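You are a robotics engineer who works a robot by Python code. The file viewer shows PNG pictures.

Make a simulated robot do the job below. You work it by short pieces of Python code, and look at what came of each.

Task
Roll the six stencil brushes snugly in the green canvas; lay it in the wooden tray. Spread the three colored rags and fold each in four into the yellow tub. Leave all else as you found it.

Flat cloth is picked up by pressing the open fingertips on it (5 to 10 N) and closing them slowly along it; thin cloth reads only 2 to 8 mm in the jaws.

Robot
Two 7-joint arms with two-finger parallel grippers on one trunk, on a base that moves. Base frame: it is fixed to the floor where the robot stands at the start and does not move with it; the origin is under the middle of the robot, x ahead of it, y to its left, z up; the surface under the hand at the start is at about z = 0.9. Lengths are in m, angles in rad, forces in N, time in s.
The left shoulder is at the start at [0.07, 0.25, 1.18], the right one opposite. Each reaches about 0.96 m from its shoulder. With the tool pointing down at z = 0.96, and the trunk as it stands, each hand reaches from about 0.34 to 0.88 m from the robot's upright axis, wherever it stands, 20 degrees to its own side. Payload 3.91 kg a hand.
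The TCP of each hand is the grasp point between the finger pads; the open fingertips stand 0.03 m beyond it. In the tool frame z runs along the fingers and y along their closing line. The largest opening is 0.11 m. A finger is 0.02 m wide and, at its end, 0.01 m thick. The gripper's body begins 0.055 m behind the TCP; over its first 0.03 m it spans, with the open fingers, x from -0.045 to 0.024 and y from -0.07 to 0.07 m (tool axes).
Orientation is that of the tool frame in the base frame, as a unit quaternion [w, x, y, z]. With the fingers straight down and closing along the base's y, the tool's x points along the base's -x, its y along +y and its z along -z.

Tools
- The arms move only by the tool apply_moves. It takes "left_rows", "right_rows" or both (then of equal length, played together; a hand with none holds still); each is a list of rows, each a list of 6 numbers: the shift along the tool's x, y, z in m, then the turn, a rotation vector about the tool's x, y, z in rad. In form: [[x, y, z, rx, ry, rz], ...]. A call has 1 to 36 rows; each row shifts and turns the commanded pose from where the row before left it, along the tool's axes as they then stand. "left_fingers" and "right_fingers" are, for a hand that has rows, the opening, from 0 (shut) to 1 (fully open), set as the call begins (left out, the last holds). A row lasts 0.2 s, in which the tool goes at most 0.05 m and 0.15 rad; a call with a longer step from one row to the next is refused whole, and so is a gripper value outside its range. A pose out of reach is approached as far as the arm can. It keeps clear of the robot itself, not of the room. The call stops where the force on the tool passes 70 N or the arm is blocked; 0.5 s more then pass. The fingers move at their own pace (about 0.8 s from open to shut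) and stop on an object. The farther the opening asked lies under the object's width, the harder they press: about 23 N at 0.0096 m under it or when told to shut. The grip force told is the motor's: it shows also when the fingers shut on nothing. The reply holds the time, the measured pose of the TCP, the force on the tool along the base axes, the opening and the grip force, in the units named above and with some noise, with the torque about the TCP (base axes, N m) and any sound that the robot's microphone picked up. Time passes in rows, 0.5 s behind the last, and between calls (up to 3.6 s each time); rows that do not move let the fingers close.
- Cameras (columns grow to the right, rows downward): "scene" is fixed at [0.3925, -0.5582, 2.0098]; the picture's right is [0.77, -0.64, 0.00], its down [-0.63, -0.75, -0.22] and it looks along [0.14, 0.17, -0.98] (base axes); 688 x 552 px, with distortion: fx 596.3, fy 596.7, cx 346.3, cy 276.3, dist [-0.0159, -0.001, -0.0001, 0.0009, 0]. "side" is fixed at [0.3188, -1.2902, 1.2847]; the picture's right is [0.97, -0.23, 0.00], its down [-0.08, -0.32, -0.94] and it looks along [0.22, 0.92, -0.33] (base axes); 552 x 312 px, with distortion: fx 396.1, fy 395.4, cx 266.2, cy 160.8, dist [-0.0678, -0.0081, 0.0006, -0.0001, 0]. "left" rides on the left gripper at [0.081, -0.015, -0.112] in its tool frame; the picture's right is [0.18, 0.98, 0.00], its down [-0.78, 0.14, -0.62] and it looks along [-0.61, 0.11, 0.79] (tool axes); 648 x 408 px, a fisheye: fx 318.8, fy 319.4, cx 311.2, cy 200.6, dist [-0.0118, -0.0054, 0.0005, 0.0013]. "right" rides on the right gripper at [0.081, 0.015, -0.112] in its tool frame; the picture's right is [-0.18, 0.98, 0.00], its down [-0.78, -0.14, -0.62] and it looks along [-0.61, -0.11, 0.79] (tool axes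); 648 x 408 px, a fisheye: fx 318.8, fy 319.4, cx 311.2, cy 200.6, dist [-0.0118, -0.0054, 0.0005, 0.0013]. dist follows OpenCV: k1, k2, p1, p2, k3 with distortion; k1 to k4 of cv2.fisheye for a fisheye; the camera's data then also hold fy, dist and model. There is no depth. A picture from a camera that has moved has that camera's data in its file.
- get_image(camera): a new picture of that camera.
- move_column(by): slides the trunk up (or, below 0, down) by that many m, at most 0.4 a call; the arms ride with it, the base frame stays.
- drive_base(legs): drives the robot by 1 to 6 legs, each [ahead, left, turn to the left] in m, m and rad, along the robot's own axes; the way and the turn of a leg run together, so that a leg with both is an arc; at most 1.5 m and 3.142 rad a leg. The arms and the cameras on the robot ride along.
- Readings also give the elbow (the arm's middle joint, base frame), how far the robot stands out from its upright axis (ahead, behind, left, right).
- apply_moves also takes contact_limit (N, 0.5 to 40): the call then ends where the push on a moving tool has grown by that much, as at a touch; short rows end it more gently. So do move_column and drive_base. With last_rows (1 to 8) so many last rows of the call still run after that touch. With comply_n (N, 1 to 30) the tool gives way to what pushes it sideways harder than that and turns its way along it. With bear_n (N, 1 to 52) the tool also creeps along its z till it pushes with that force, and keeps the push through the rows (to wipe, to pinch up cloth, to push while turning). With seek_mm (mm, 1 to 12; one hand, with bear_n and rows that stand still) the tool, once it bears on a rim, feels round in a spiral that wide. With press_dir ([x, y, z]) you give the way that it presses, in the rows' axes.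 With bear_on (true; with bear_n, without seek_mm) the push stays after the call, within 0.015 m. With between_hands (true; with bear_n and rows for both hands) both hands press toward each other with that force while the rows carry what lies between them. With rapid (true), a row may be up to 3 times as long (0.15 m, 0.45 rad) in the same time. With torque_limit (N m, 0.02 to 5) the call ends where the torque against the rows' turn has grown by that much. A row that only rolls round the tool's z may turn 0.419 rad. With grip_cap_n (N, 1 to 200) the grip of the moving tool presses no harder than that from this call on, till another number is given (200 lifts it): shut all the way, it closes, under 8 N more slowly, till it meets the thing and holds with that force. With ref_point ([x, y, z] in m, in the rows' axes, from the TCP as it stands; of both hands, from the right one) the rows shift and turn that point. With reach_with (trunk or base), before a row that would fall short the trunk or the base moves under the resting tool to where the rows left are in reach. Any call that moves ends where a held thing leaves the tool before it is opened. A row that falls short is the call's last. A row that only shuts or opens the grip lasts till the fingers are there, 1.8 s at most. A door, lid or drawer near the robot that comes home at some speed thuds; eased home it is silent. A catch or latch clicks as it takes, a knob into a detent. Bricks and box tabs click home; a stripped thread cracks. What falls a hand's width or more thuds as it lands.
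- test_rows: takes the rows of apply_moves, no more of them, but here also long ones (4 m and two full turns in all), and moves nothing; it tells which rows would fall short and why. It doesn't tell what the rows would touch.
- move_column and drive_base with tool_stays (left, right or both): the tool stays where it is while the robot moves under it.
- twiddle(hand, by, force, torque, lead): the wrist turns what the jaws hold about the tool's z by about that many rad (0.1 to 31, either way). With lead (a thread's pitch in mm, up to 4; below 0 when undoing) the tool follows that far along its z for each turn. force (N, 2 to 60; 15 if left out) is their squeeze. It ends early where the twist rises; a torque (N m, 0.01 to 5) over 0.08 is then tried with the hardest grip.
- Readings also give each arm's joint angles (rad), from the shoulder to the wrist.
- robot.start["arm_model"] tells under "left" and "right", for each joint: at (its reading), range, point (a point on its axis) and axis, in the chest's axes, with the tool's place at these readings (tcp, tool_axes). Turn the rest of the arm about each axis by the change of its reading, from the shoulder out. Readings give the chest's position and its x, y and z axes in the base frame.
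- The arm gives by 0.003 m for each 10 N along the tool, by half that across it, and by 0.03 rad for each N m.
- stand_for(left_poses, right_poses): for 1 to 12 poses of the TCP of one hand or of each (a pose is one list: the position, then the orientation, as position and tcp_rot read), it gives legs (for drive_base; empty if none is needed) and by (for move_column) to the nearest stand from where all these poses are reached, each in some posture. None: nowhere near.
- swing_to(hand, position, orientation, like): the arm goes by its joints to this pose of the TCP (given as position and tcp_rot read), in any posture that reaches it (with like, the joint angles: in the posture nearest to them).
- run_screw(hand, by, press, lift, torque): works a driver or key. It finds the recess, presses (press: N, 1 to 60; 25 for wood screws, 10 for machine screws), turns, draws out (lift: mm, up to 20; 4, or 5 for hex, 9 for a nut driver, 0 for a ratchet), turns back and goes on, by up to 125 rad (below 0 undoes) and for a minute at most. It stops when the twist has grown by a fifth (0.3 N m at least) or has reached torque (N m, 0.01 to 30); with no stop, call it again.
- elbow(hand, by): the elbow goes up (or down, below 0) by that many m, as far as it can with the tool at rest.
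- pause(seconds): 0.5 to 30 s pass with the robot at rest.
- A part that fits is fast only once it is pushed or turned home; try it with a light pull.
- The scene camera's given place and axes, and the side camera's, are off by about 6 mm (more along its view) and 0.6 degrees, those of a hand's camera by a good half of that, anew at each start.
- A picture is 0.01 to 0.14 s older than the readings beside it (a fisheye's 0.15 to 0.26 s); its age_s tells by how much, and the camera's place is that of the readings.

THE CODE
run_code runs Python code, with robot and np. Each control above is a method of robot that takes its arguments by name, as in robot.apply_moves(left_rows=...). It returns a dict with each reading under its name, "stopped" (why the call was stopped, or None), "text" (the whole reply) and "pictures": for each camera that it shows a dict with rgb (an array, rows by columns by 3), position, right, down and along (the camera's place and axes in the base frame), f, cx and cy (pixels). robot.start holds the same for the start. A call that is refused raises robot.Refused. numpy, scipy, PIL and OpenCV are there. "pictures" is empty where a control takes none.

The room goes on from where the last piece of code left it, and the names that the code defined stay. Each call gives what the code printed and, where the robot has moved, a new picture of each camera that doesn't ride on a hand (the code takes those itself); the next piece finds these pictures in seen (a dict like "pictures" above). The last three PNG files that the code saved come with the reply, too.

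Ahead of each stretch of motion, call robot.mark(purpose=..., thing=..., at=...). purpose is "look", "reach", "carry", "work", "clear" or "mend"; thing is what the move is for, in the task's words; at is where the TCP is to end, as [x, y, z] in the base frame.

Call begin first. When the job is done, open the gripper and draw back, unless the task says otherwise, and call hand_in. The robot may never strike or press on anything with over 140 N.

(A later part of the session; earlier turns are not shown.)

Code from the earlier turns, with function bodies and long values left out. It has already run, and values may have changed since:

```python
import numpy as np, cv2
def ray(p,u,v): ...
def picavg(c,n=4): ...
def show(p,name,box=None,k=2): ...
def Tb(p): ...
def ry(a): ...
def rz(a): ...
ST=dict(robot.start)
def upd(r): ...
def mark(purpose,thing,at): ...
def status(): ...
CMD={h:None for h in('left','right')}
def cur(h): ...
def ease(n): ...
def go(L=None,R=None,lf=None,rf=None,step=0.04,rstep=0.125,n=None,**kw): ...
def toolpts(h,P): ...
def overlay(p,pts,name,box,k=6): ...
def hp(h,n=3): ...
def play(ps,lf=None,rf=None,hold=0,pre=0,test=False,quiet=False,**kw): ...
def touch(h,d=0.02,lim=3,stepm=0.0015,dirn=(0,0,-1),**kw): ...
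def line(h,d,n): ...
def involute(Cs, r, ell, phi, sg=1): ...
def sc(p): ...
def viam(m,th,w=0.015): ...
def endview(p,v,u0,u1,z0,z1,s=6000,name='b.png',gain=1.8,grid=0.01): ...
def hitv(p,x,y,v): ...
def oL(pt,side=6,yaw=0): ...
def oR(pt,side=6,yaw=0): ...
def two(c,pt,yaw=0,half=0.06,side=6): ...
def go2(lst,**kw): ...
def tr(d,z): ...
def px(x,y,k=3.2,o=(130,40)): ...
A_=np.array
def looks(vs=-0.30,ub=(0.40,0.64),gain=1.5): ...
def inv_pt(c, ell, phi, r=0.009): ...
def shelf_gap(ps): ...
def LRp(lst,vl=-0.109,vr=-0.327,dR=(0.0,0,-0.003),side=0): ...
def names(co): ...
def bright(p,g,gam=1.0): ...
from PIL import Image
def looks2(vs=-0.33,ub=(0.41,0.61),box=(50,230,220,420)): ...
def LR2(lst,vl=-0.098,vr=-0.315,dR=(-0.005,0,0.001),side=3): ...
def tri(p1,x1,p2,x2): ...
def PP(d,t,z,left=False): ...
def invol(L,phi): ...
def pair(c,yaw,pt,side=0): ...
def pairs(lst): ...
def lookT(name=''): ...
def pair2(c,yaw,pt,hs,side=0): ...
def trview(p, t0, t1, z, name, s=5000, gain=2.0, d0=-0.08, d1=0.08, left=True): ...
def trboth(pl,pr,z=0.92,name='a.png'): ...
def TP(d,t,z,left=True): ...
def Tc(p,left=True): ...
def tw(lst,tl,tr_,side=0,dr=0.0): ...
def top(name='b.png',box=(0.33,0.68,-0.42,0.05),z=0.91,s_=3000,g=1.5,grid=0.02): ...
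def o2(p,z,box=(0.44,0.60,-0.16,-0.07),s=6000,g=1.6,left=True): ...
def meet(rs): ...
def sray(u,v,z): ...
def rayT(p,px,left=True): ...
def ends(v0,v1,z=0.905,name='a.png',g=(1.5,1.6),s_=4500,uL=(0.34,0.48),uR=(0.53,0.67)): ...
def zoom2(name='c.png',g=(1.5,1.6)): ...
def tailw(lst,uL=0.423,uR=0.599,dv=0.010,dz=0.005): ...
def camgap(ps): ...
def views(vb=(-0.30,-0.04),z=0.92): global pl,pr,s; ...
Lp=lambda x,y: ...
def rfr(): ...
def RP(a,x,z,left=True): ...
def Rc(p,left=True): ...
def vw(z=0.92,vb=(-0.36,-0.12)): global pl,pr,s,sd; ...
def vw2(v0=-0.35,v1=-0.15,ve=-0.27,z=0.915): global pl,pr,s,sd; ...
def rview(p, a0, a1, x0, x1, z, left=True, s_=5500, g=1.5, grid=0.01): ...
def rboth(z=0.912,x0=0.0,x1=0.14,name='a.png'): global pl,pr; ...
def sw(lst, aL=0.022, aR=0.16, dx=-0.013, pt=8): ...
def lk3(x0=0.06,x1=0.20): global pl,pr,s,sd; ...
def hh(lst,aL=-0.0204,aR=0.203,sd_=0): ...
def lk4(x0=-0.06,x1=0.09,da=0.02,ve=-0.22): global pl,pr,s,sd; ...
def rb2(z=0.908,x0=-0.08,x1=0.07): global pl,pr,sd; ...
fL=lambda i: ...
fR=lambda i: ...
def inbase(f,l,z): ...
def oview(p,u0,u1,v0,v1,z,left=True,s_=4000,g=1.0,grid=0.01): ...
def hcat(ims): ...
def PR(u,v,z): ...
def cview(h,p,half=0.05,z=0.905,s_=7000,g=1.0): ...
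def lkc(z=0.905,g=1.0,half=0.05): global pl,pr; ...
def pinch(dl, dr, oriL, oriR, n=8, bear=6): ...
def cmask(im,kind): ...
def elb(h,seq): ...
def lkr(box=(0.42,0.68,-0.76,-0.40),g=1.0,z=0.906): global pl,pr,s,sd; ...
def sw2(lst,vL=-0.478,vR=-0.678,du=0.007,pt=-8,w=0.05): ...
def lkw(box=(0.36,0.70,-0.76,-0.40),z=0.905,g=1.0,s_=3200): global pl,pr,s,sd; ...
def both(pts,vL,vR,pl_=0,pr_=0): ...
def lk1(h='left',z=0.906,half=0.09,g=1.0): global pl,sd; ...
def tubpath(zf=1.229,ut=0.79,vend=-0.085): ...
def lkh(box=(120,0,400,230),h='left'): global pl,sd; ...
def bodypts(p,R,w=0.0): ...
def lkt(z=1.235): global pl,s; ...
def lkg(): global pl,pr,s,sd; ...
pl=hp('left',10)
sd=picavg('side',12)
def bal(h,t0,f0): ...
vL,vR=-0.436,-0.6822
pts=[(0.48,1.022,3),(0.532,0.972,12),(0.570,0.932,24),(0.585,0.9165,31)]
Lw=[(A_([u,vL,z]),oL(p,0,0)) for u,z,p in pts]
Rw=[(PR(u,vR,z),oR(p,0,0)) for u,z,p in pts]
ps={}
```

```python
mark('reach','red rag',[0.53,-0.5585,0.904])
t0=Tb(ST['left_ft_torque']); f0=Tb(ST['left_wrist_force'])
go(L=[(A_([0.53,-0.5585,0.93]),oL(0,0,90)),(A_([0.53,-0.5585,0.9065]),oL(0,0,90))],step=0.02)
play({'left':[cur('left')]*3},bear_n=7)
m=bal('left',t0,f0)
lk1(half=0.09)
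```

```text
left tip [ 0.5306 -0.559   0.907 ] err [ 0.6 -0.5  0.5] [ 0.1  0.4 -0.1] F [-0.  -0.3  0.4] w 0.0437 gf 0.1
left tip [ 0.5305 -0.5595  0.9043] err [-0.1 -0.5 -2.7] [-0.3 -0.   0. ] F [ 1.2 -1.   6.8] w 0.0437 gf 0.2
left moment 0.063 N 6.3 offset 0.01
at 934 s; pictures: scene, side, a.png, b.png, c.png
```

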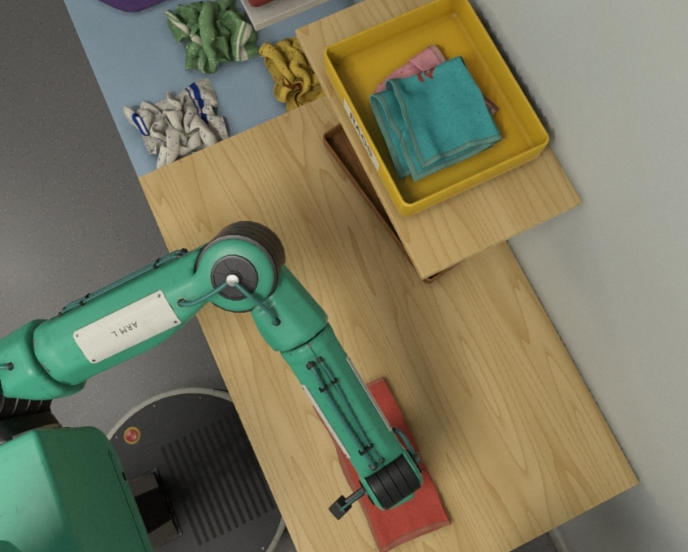

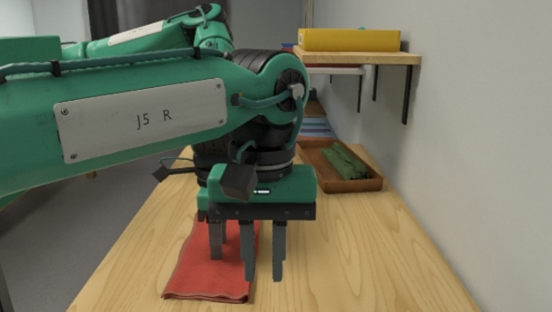

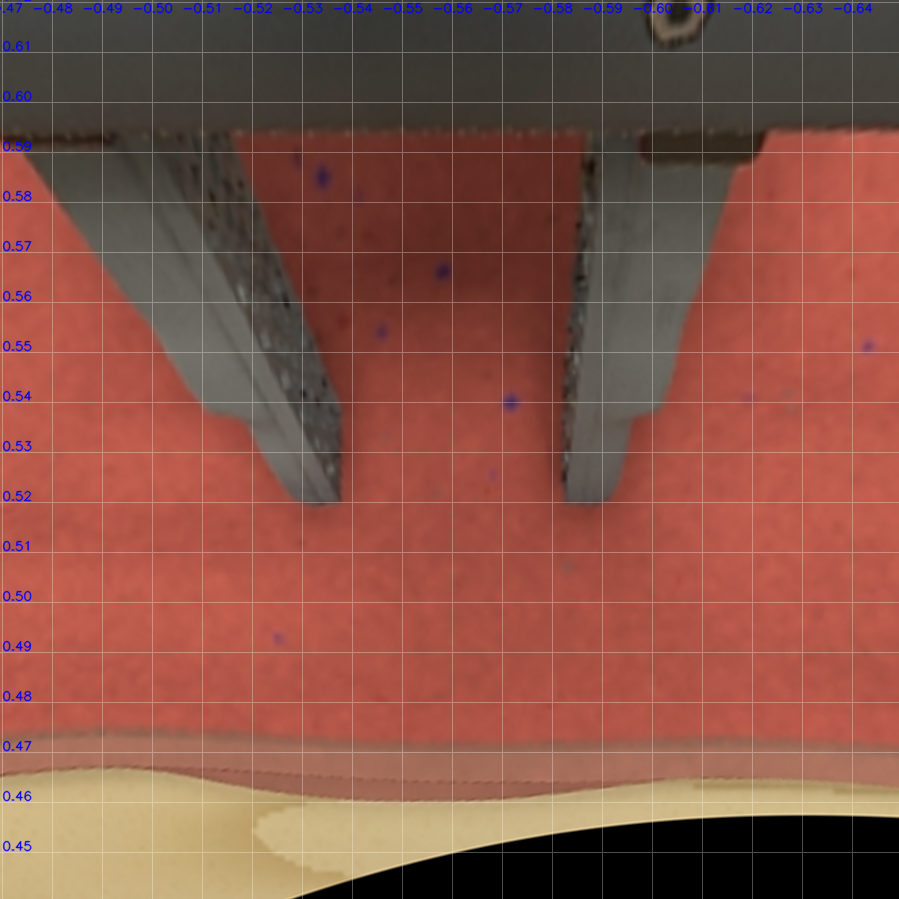

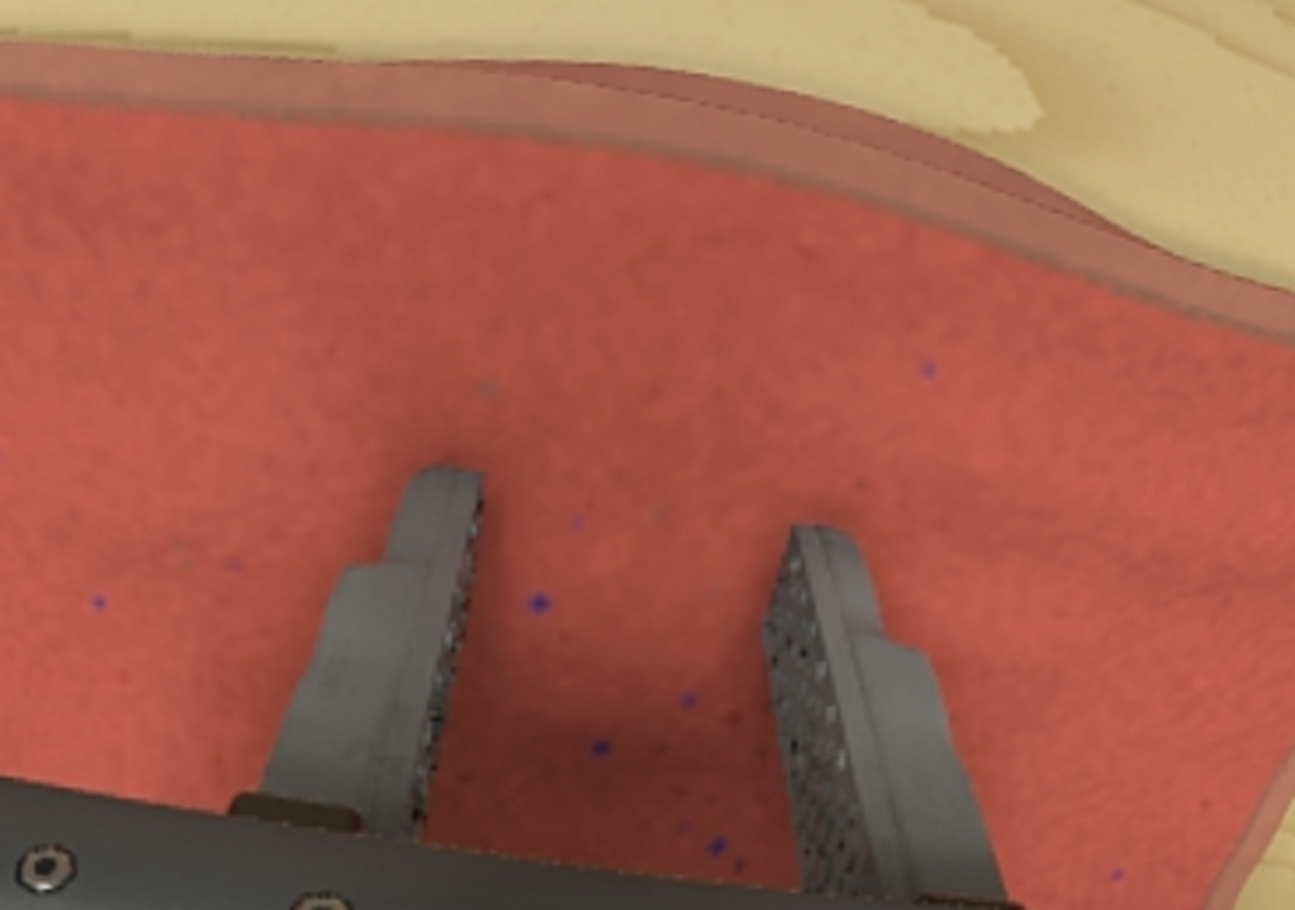

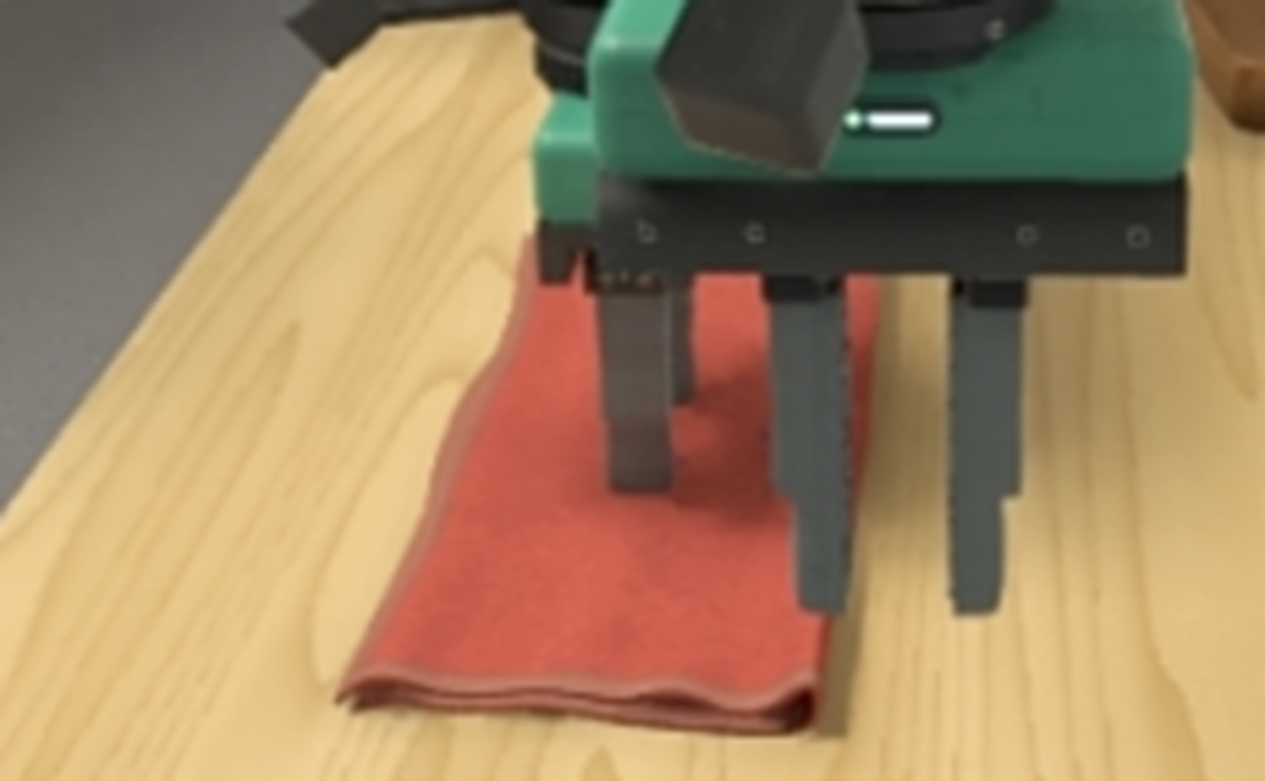

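```python
mark('work','red rag',[0.53,-0.5595,0.904])
p,R=cur('left')
R2=rz(90)@ry(-m/0.25)@rz(-90)@R
play({'left':[(p,R2)]*3},bear_n=7)
m=bal('left',t0,f0)
if abs(m)<0.045:
    play({'left':[cur('left')]*17},lf=0,bear_n=7,grip_cap_n=7.8)
lk1(half=0.15)
```

```text
left tip [ 0.5306 -0.5596  0.9043] err [ 0.1 -0.1  0. ] [-0.3  0.   0. ] F [ 0.4 -0.9  7.2] w 0.0437 gf 0.1
left moment 0.033 N 6.7 offset 0.005
left tip [ 0.5305 -0.5595  0.9044] err [-0.1  0.1  0.1] [ 0.6 -0.   0.3] F [-0.9  1.2  7.5] w 0.0027 gf 7.5
at 942 s; pictures: scene, side, a.png, b.png, c.png
```

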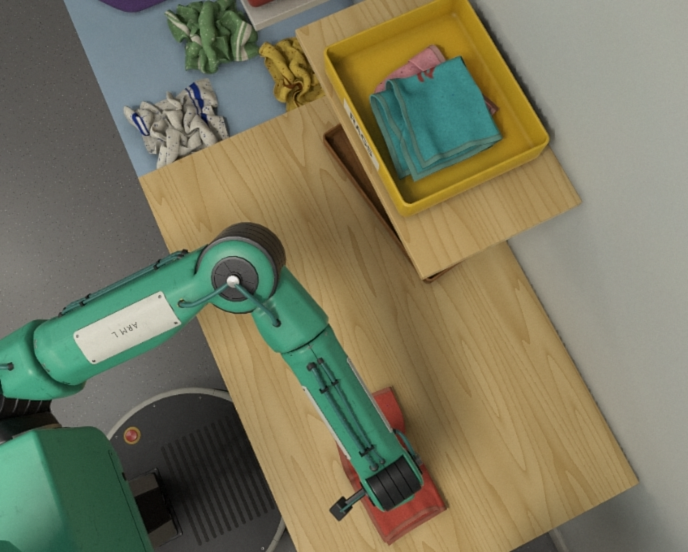

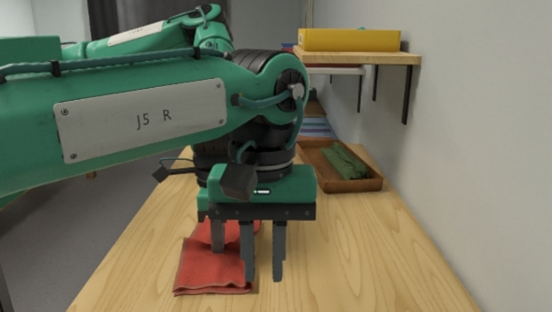

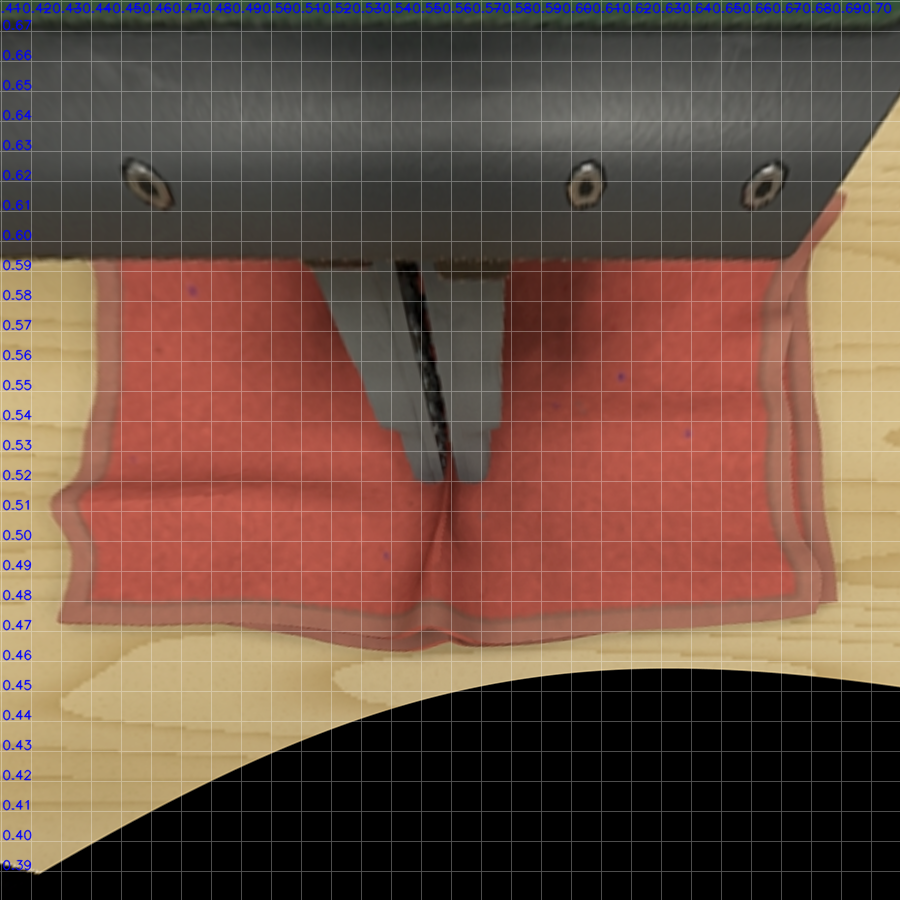

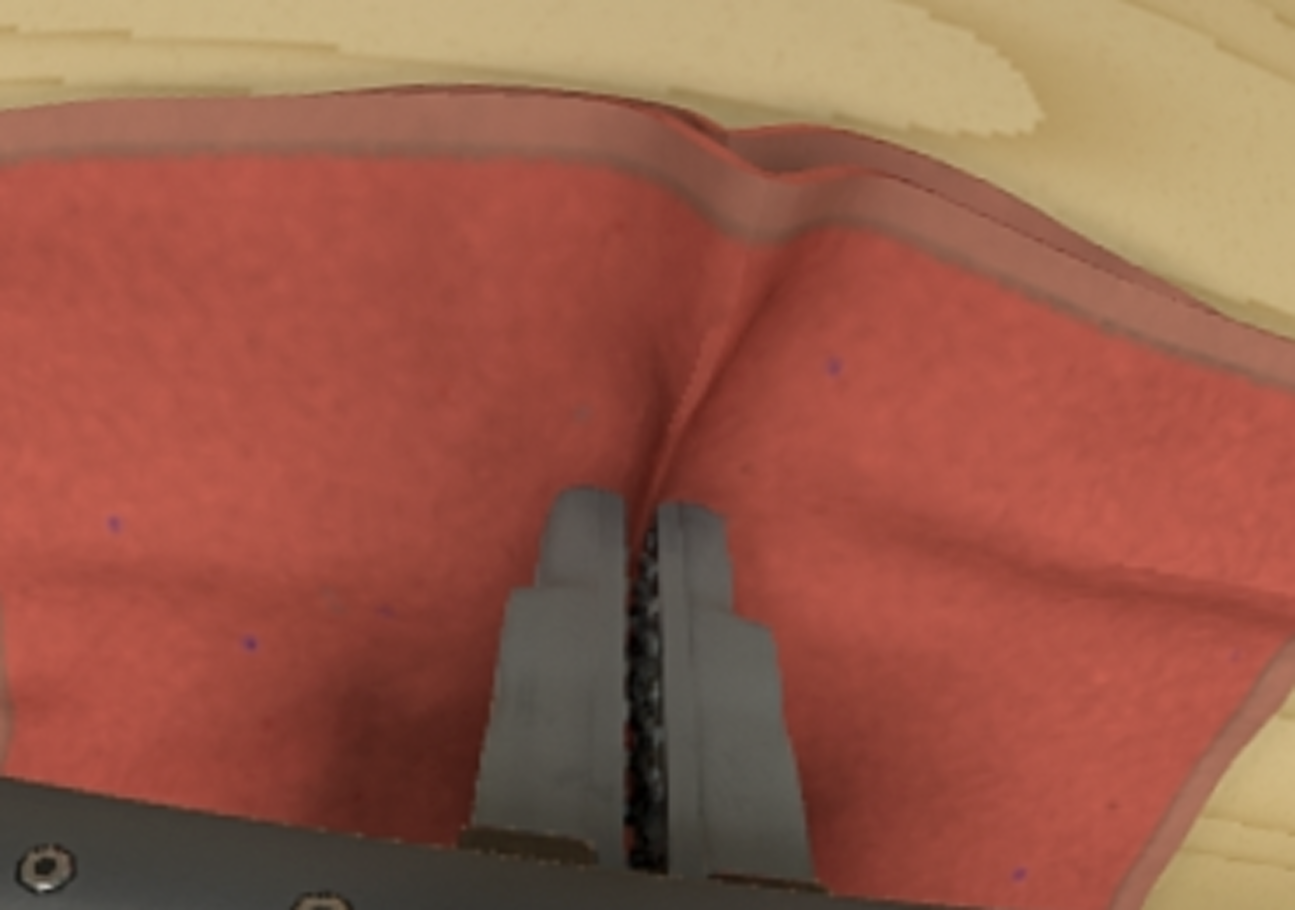

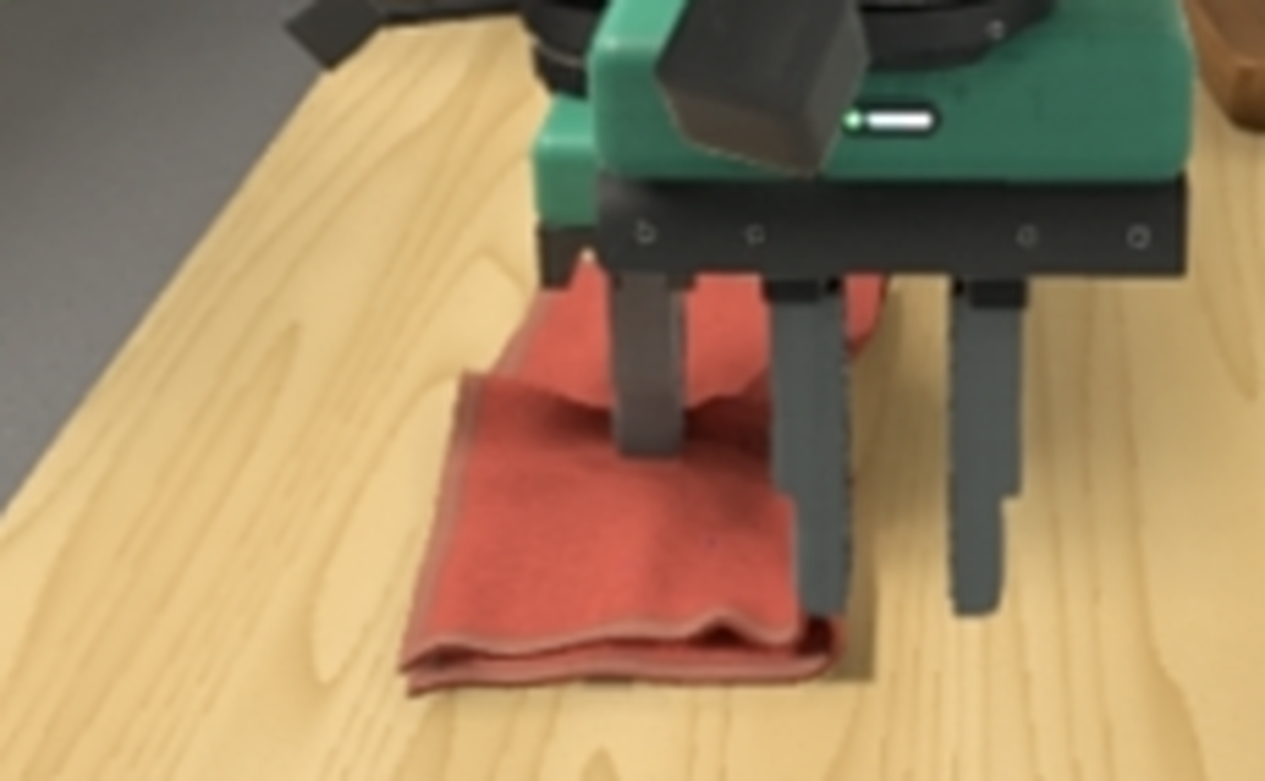

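```python
mark('work','red rag',[0.53,-0.5595,0.968])
p,R=cur('left')
play({'left':[(p+A_([0,0,dz]),R) for dz in (0.002,0.005,0.01,0.018,0.028,0.038,0.048,0.057,0.063)]},lf=0,pre=2,grip_cap_n=200)
lk1(half=0.15)
```

```text
left tip [ 0.5304 -0.559   0.9654] err [-0.1  0.5 -2. ] [0.1 0.1 0. ] F [-0.  -0.2  0.4] w 0.0022 gf 23.0
at 945 s; pictures: scene, side, a.png, b.png, c.png
```

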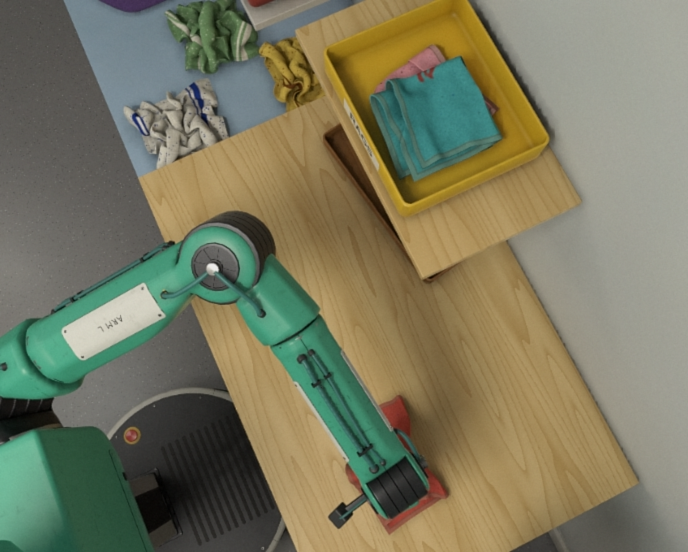

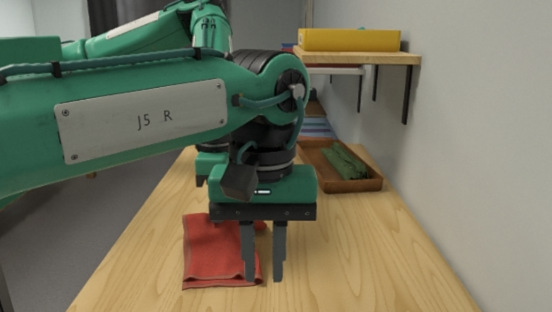

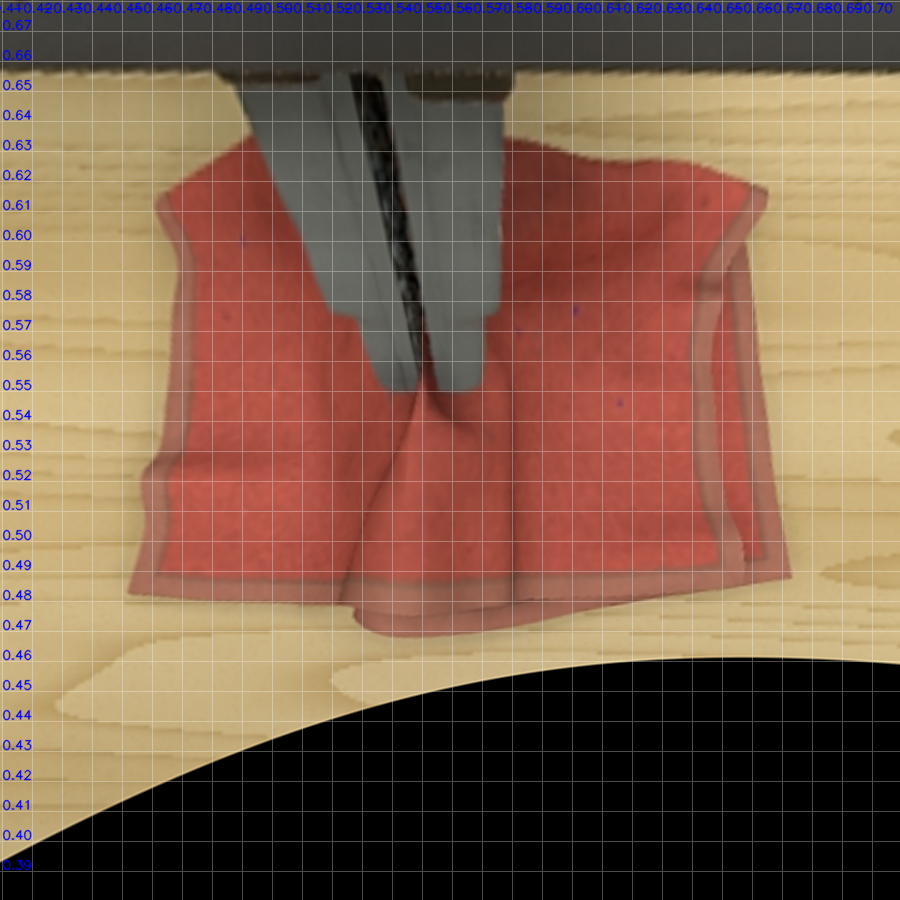

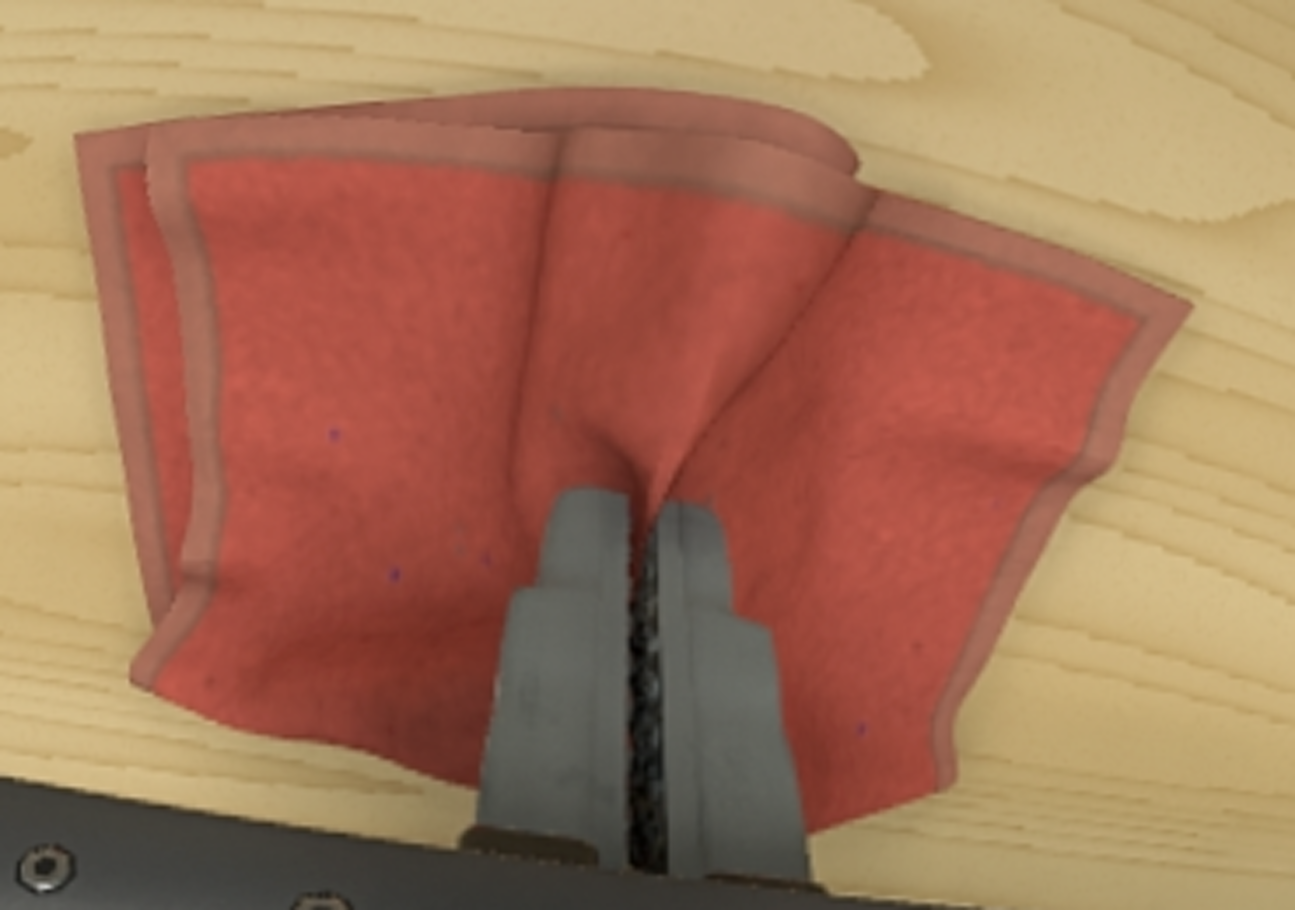

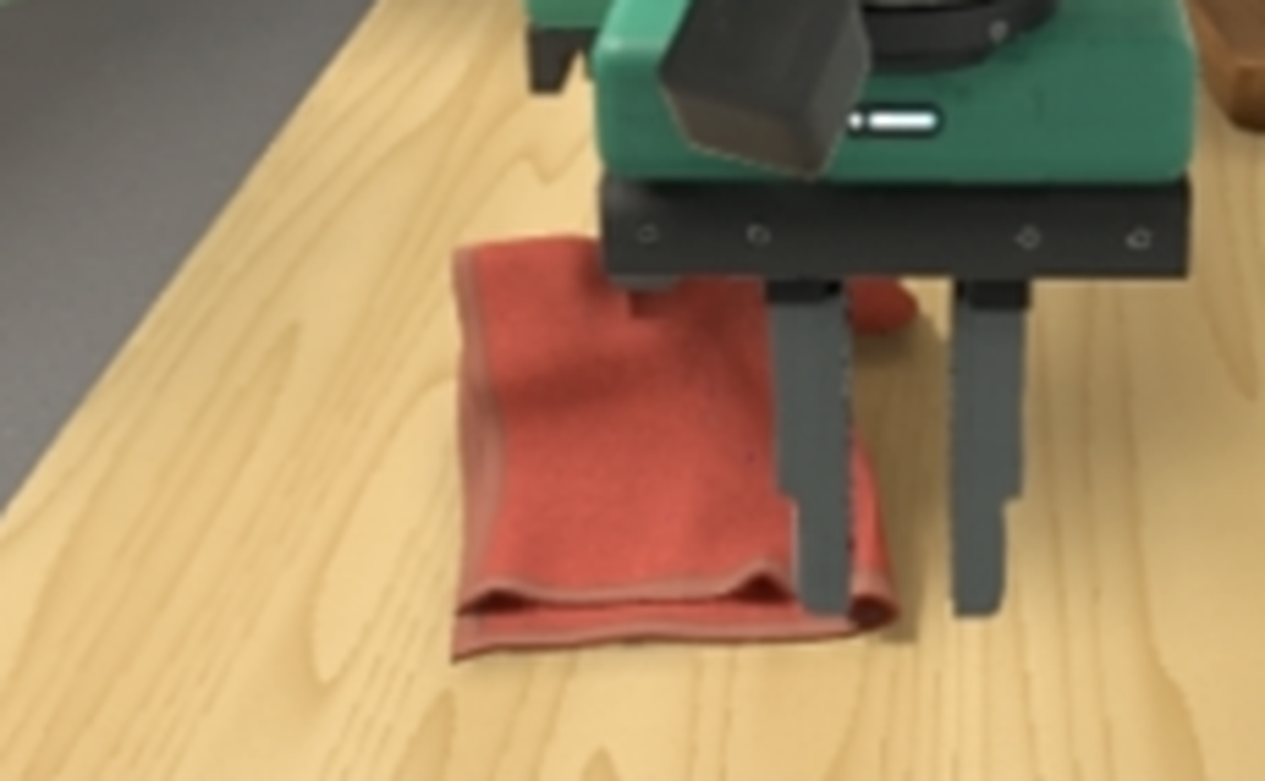

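```python
mark('work','red rag',[0.53,-0.559,1.003])
p,R=cur('left')
play({'left':[(p+A_([0,0,dz]),R) for dz in (0.005,0.013,0.022,0.031,0.037)]})
lk1(half=0.15)
pr=hp('right',5)
Image.fromarray(cv2.resize(bright(pr,1,0.9)['rgb'][0:300,100:520],None,fx=3,fy=3,interpolation=cv2.INTER_CUBIC)).save('a.png')
```

```text
left tip [ 0.5301 -0.5589  1.0024] err [-0.3  0.1 -0. ] [-0.   0.  -0.1] F [-0.3 -0.3  0.1] w 0.0022 gf 23.1
at 946 s; pictures: scene, side, b.png, c.png, a.png
```

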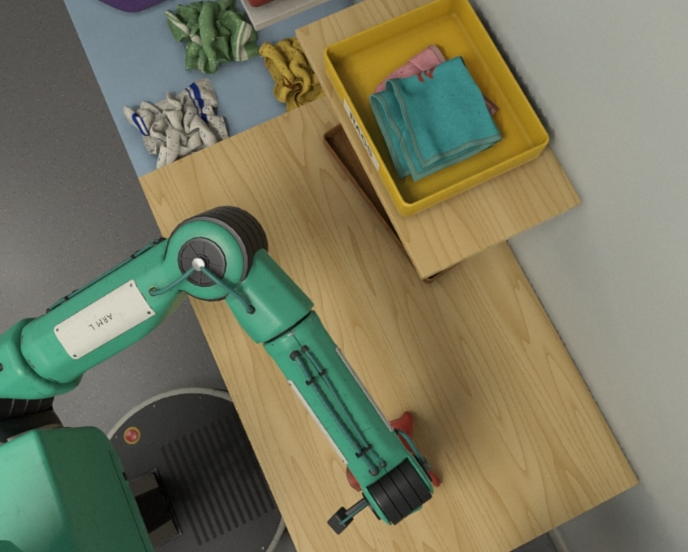

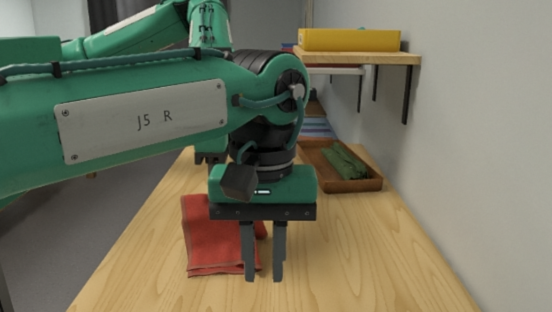

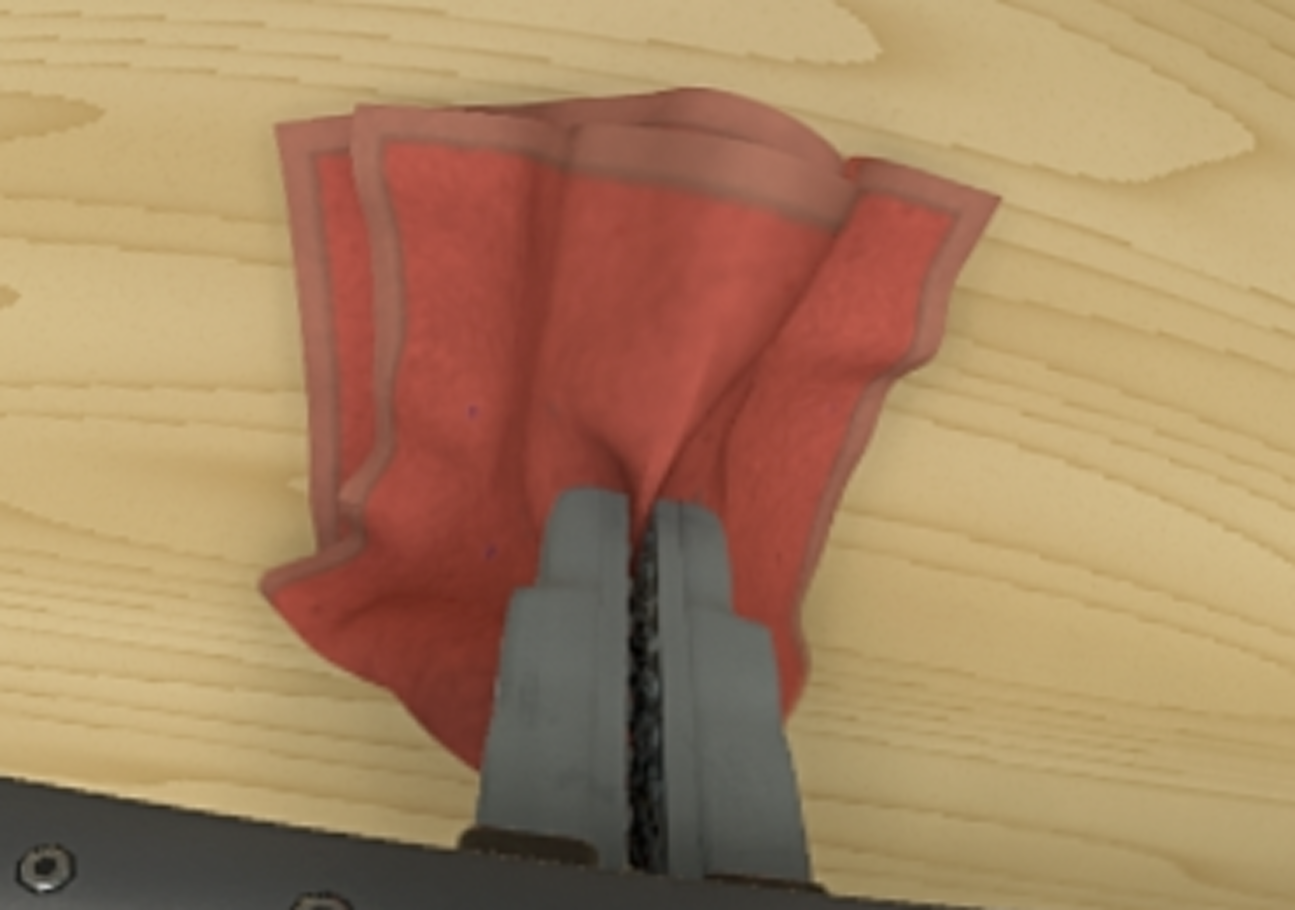

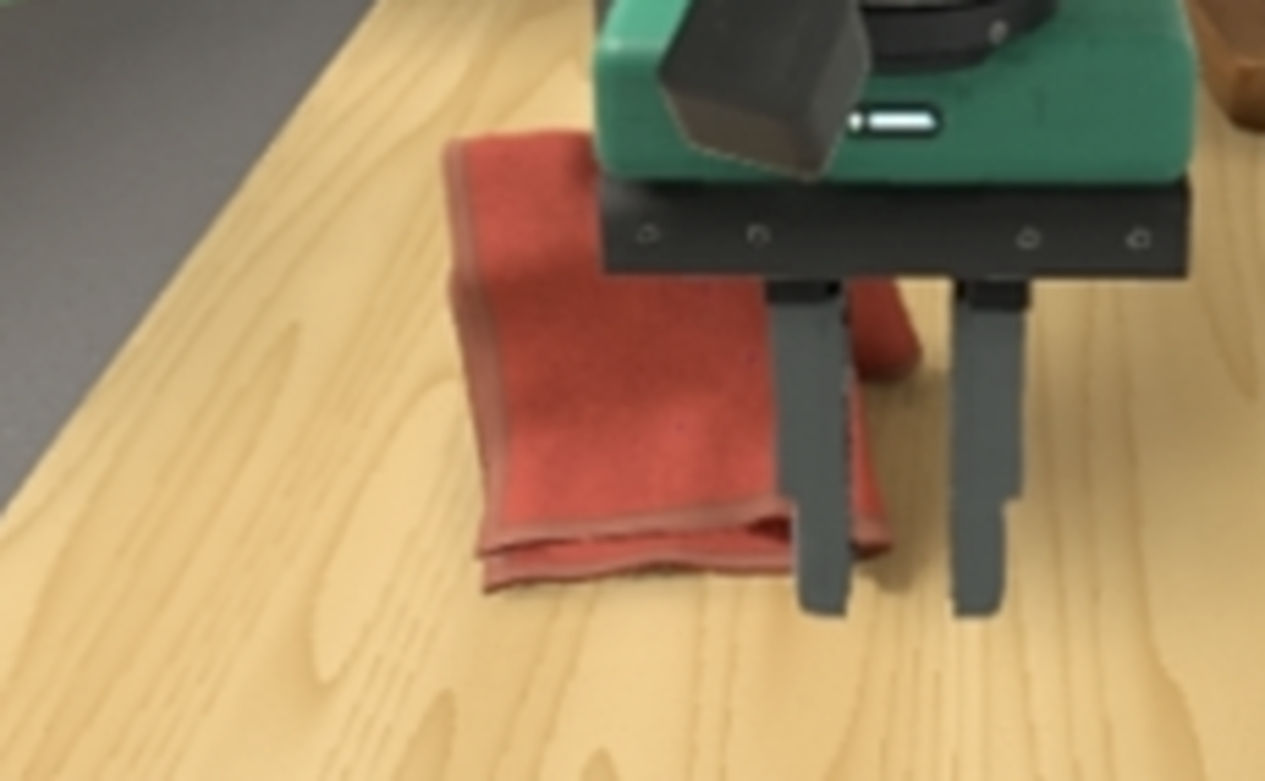

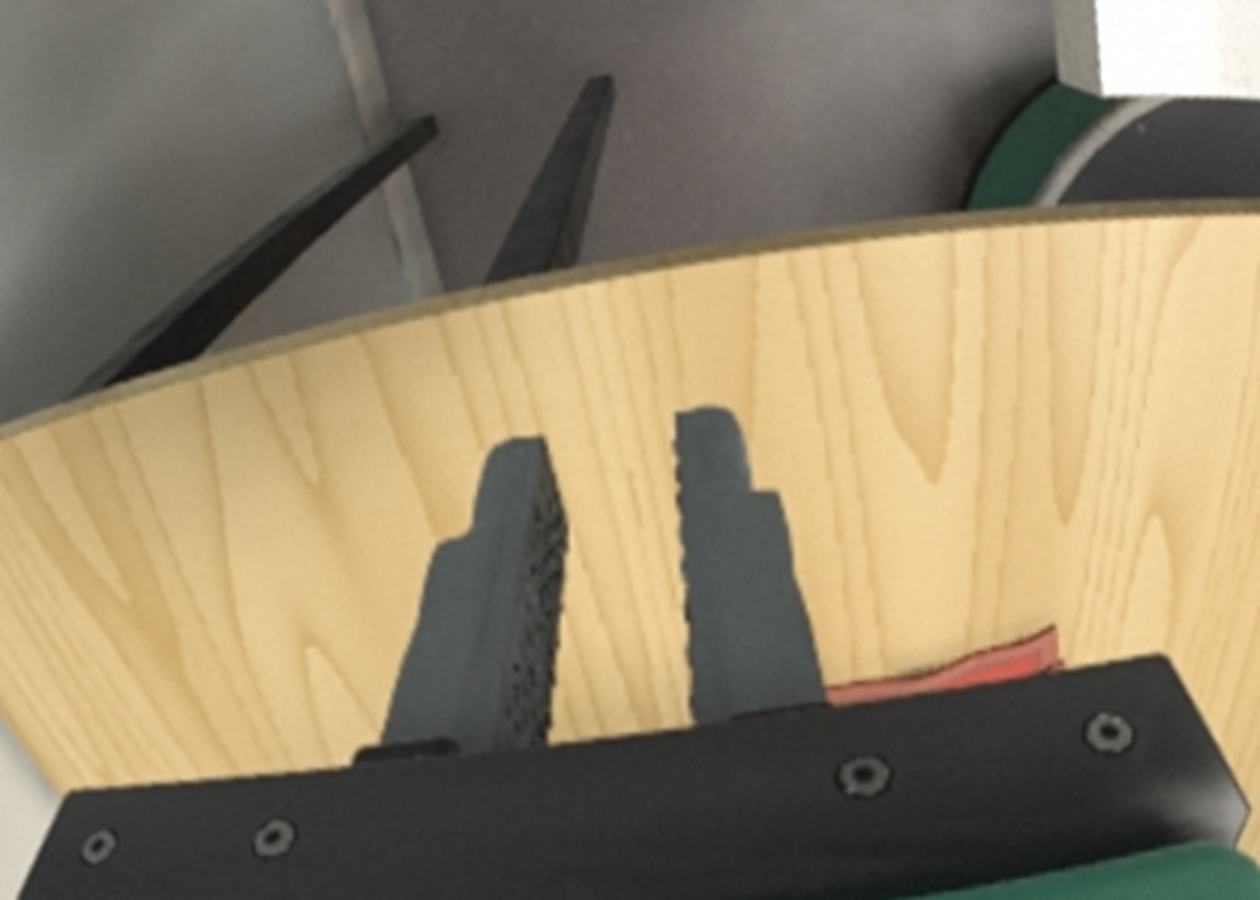

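```python
mark('carry','red rag',[0.53,-0.559,1.292])
r=upd(robot.move_column(by=0.29)); CMD['left']=None; CMD['right']=None
print(r['stopped']); status(); lkh()
```

```text
None
left tip [ 0.5311 -0.5596  1.2907] z [-0.01  0.01 -1.  ] y [-0.    1.    0.01] F [-0.1 -0.4 -0.1] w 0.0022 gf 23.1 elb [ 0.45 -0.21  1.62] q [ 1.98  0.05 -1.92  1.6   2.   -1.27  1.42]
right tip [ 0.6177 -0.7857  1.2965] z [ 0.   -0.01 -1.  ] y [-1.  0. -0.] F [-0.9  0.6  0.5] w 0.0205 gf 0.0 elb [ 0.33 -1.02  1.51] q [ 1.75  0.94 -1.68  1.7   1.68 -1.6  -0.81]
base [ 0.009 -0.463] 0.2 chest z 1.4636 t 950.6 stopped None
at 951 s; pictures: scene, side, b.png, c.png
```

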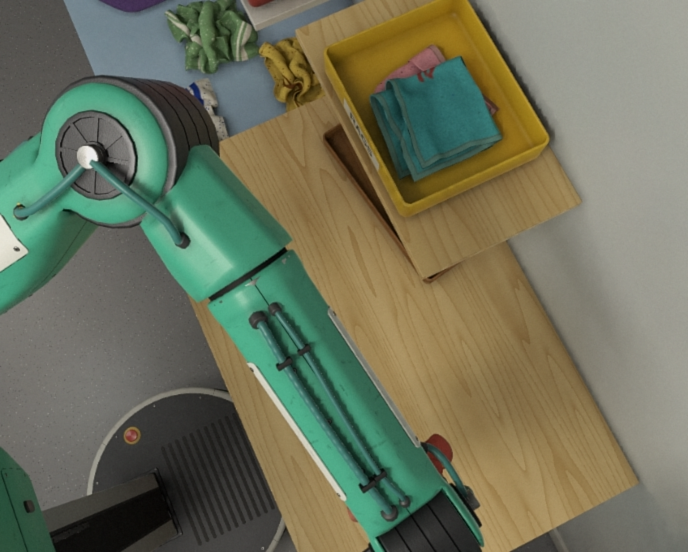

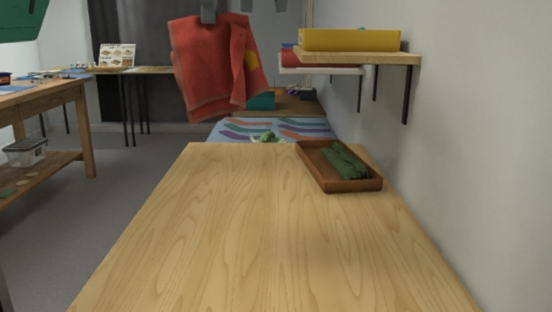

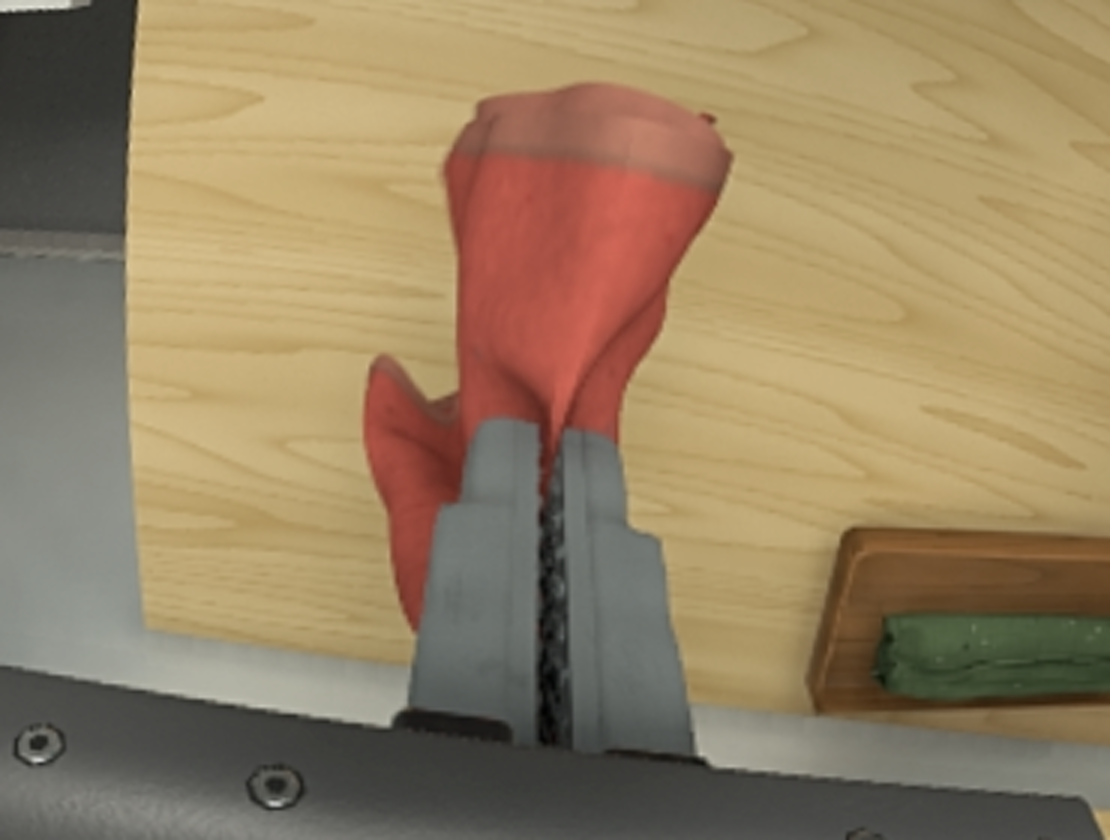

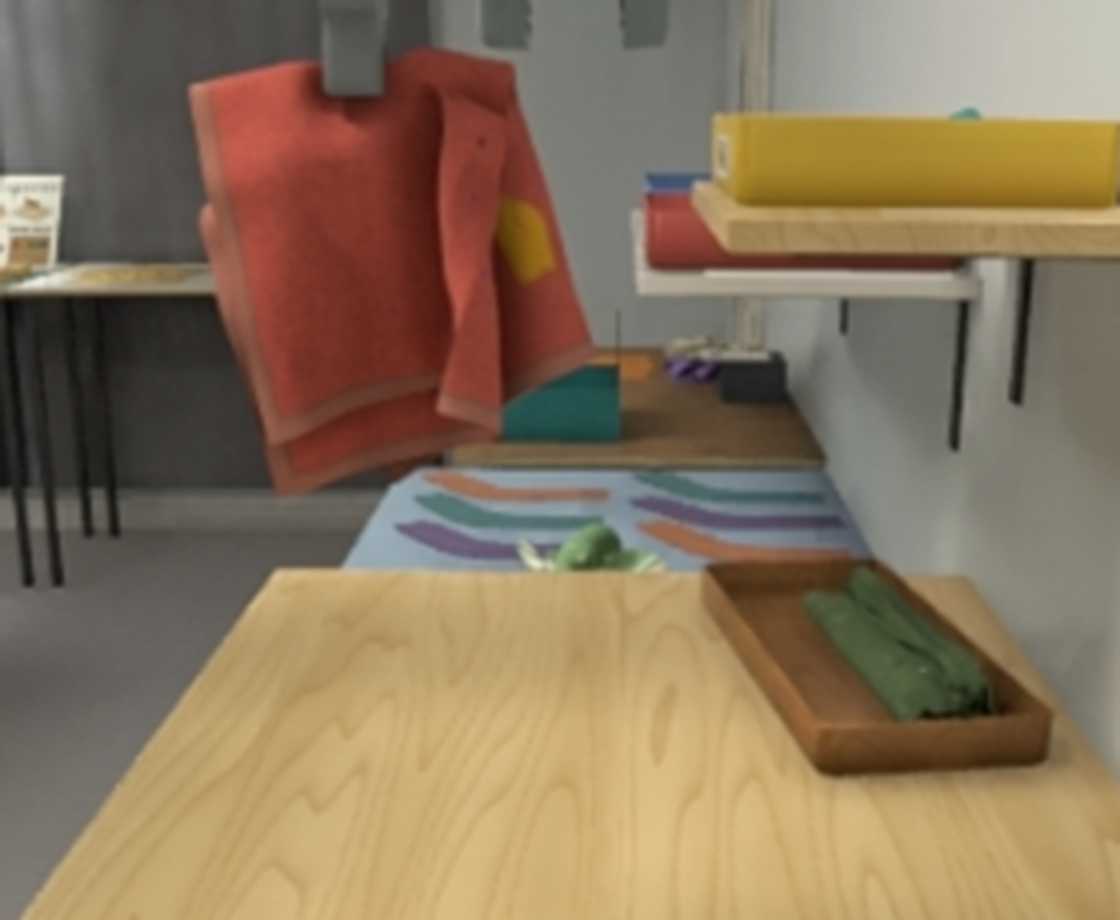

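```python
def rr(p,x,y): return Tb(p['position']),Tb(ray(p,x,y))
def atv(p,x,y,v):
    o,d=rr(p,x,y); return (o+d*(v-o[1])/d[1]).round(3)
def t2(p1,a,p2,b):
    o1,d1=rr(p1,*a);o2,d2=rr(p2,*b)
    t=np.linalg.lstsq(np.stack([d1,-d2],1),o2-o1,rcond=None)[0]
    return (o1+d1*t[0]).round(3),(o2+d2*t[1]).round(3)
S_=lambda x,y:(120+x/4,y/4); L_=lambda x,y:(130+x/3,y/3)
for nm,q in dict(tip=(352,95),ridge_near=(192,87),ridge_far=(513,65),inner=(205,210),c_top=(272,443),c_in=(280,492),flap=(440,412),flap2=(497,425),farL=(590,352)).items():
    print(nm,atv(sd,*S_(*q),-0.57))
print('flap',t2(sd,S_(440,412),pl,L_(380,357)))
print('flap2',t2(sd,S_(497,425),pl,L_(440,415)))
show(bright(sd,1.3,0.8),'a.png',(155,0,285,135),7)
pr=hp('right',5); Image.fromarray(cv2.resize(bright(pr,1,0.9)['rgb'],None,fx=2,fy=2,interpolation=cv2.INTER_CUBIC)).save('b.png')
s=picavg('scene',6); show(bright(s,1.2,0.9),'c.png',(300,400,520,552),5)
```

```text
tip [ 0.538 -0.57   1.285]
ridge_near [ 0.479 -0.57   1.289]
ridge_far [ 0.596 -0.57   1.295]
inner [ 0.481 -0.57   1.245]
c_top [ 0.501 -0.57   1.157]
c_in [ 0.503 -0.57   1.137]
flap [ 0.566 -0.57   1.169]
flap2 [ 0.588 -0.57   1.164]
farL [ 0.624 -0.57   1.192]
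flap (array([ 0.569, -0.599,  1.174]), array([ 0.565, -0.6  ,  1.173]))
flap2 (array([ 0.589, -0.579,  1.166]), array([ 0.586, -0.58 ,  1.164]))
at 951 s; pictures: a.png, b.png, c.png
```

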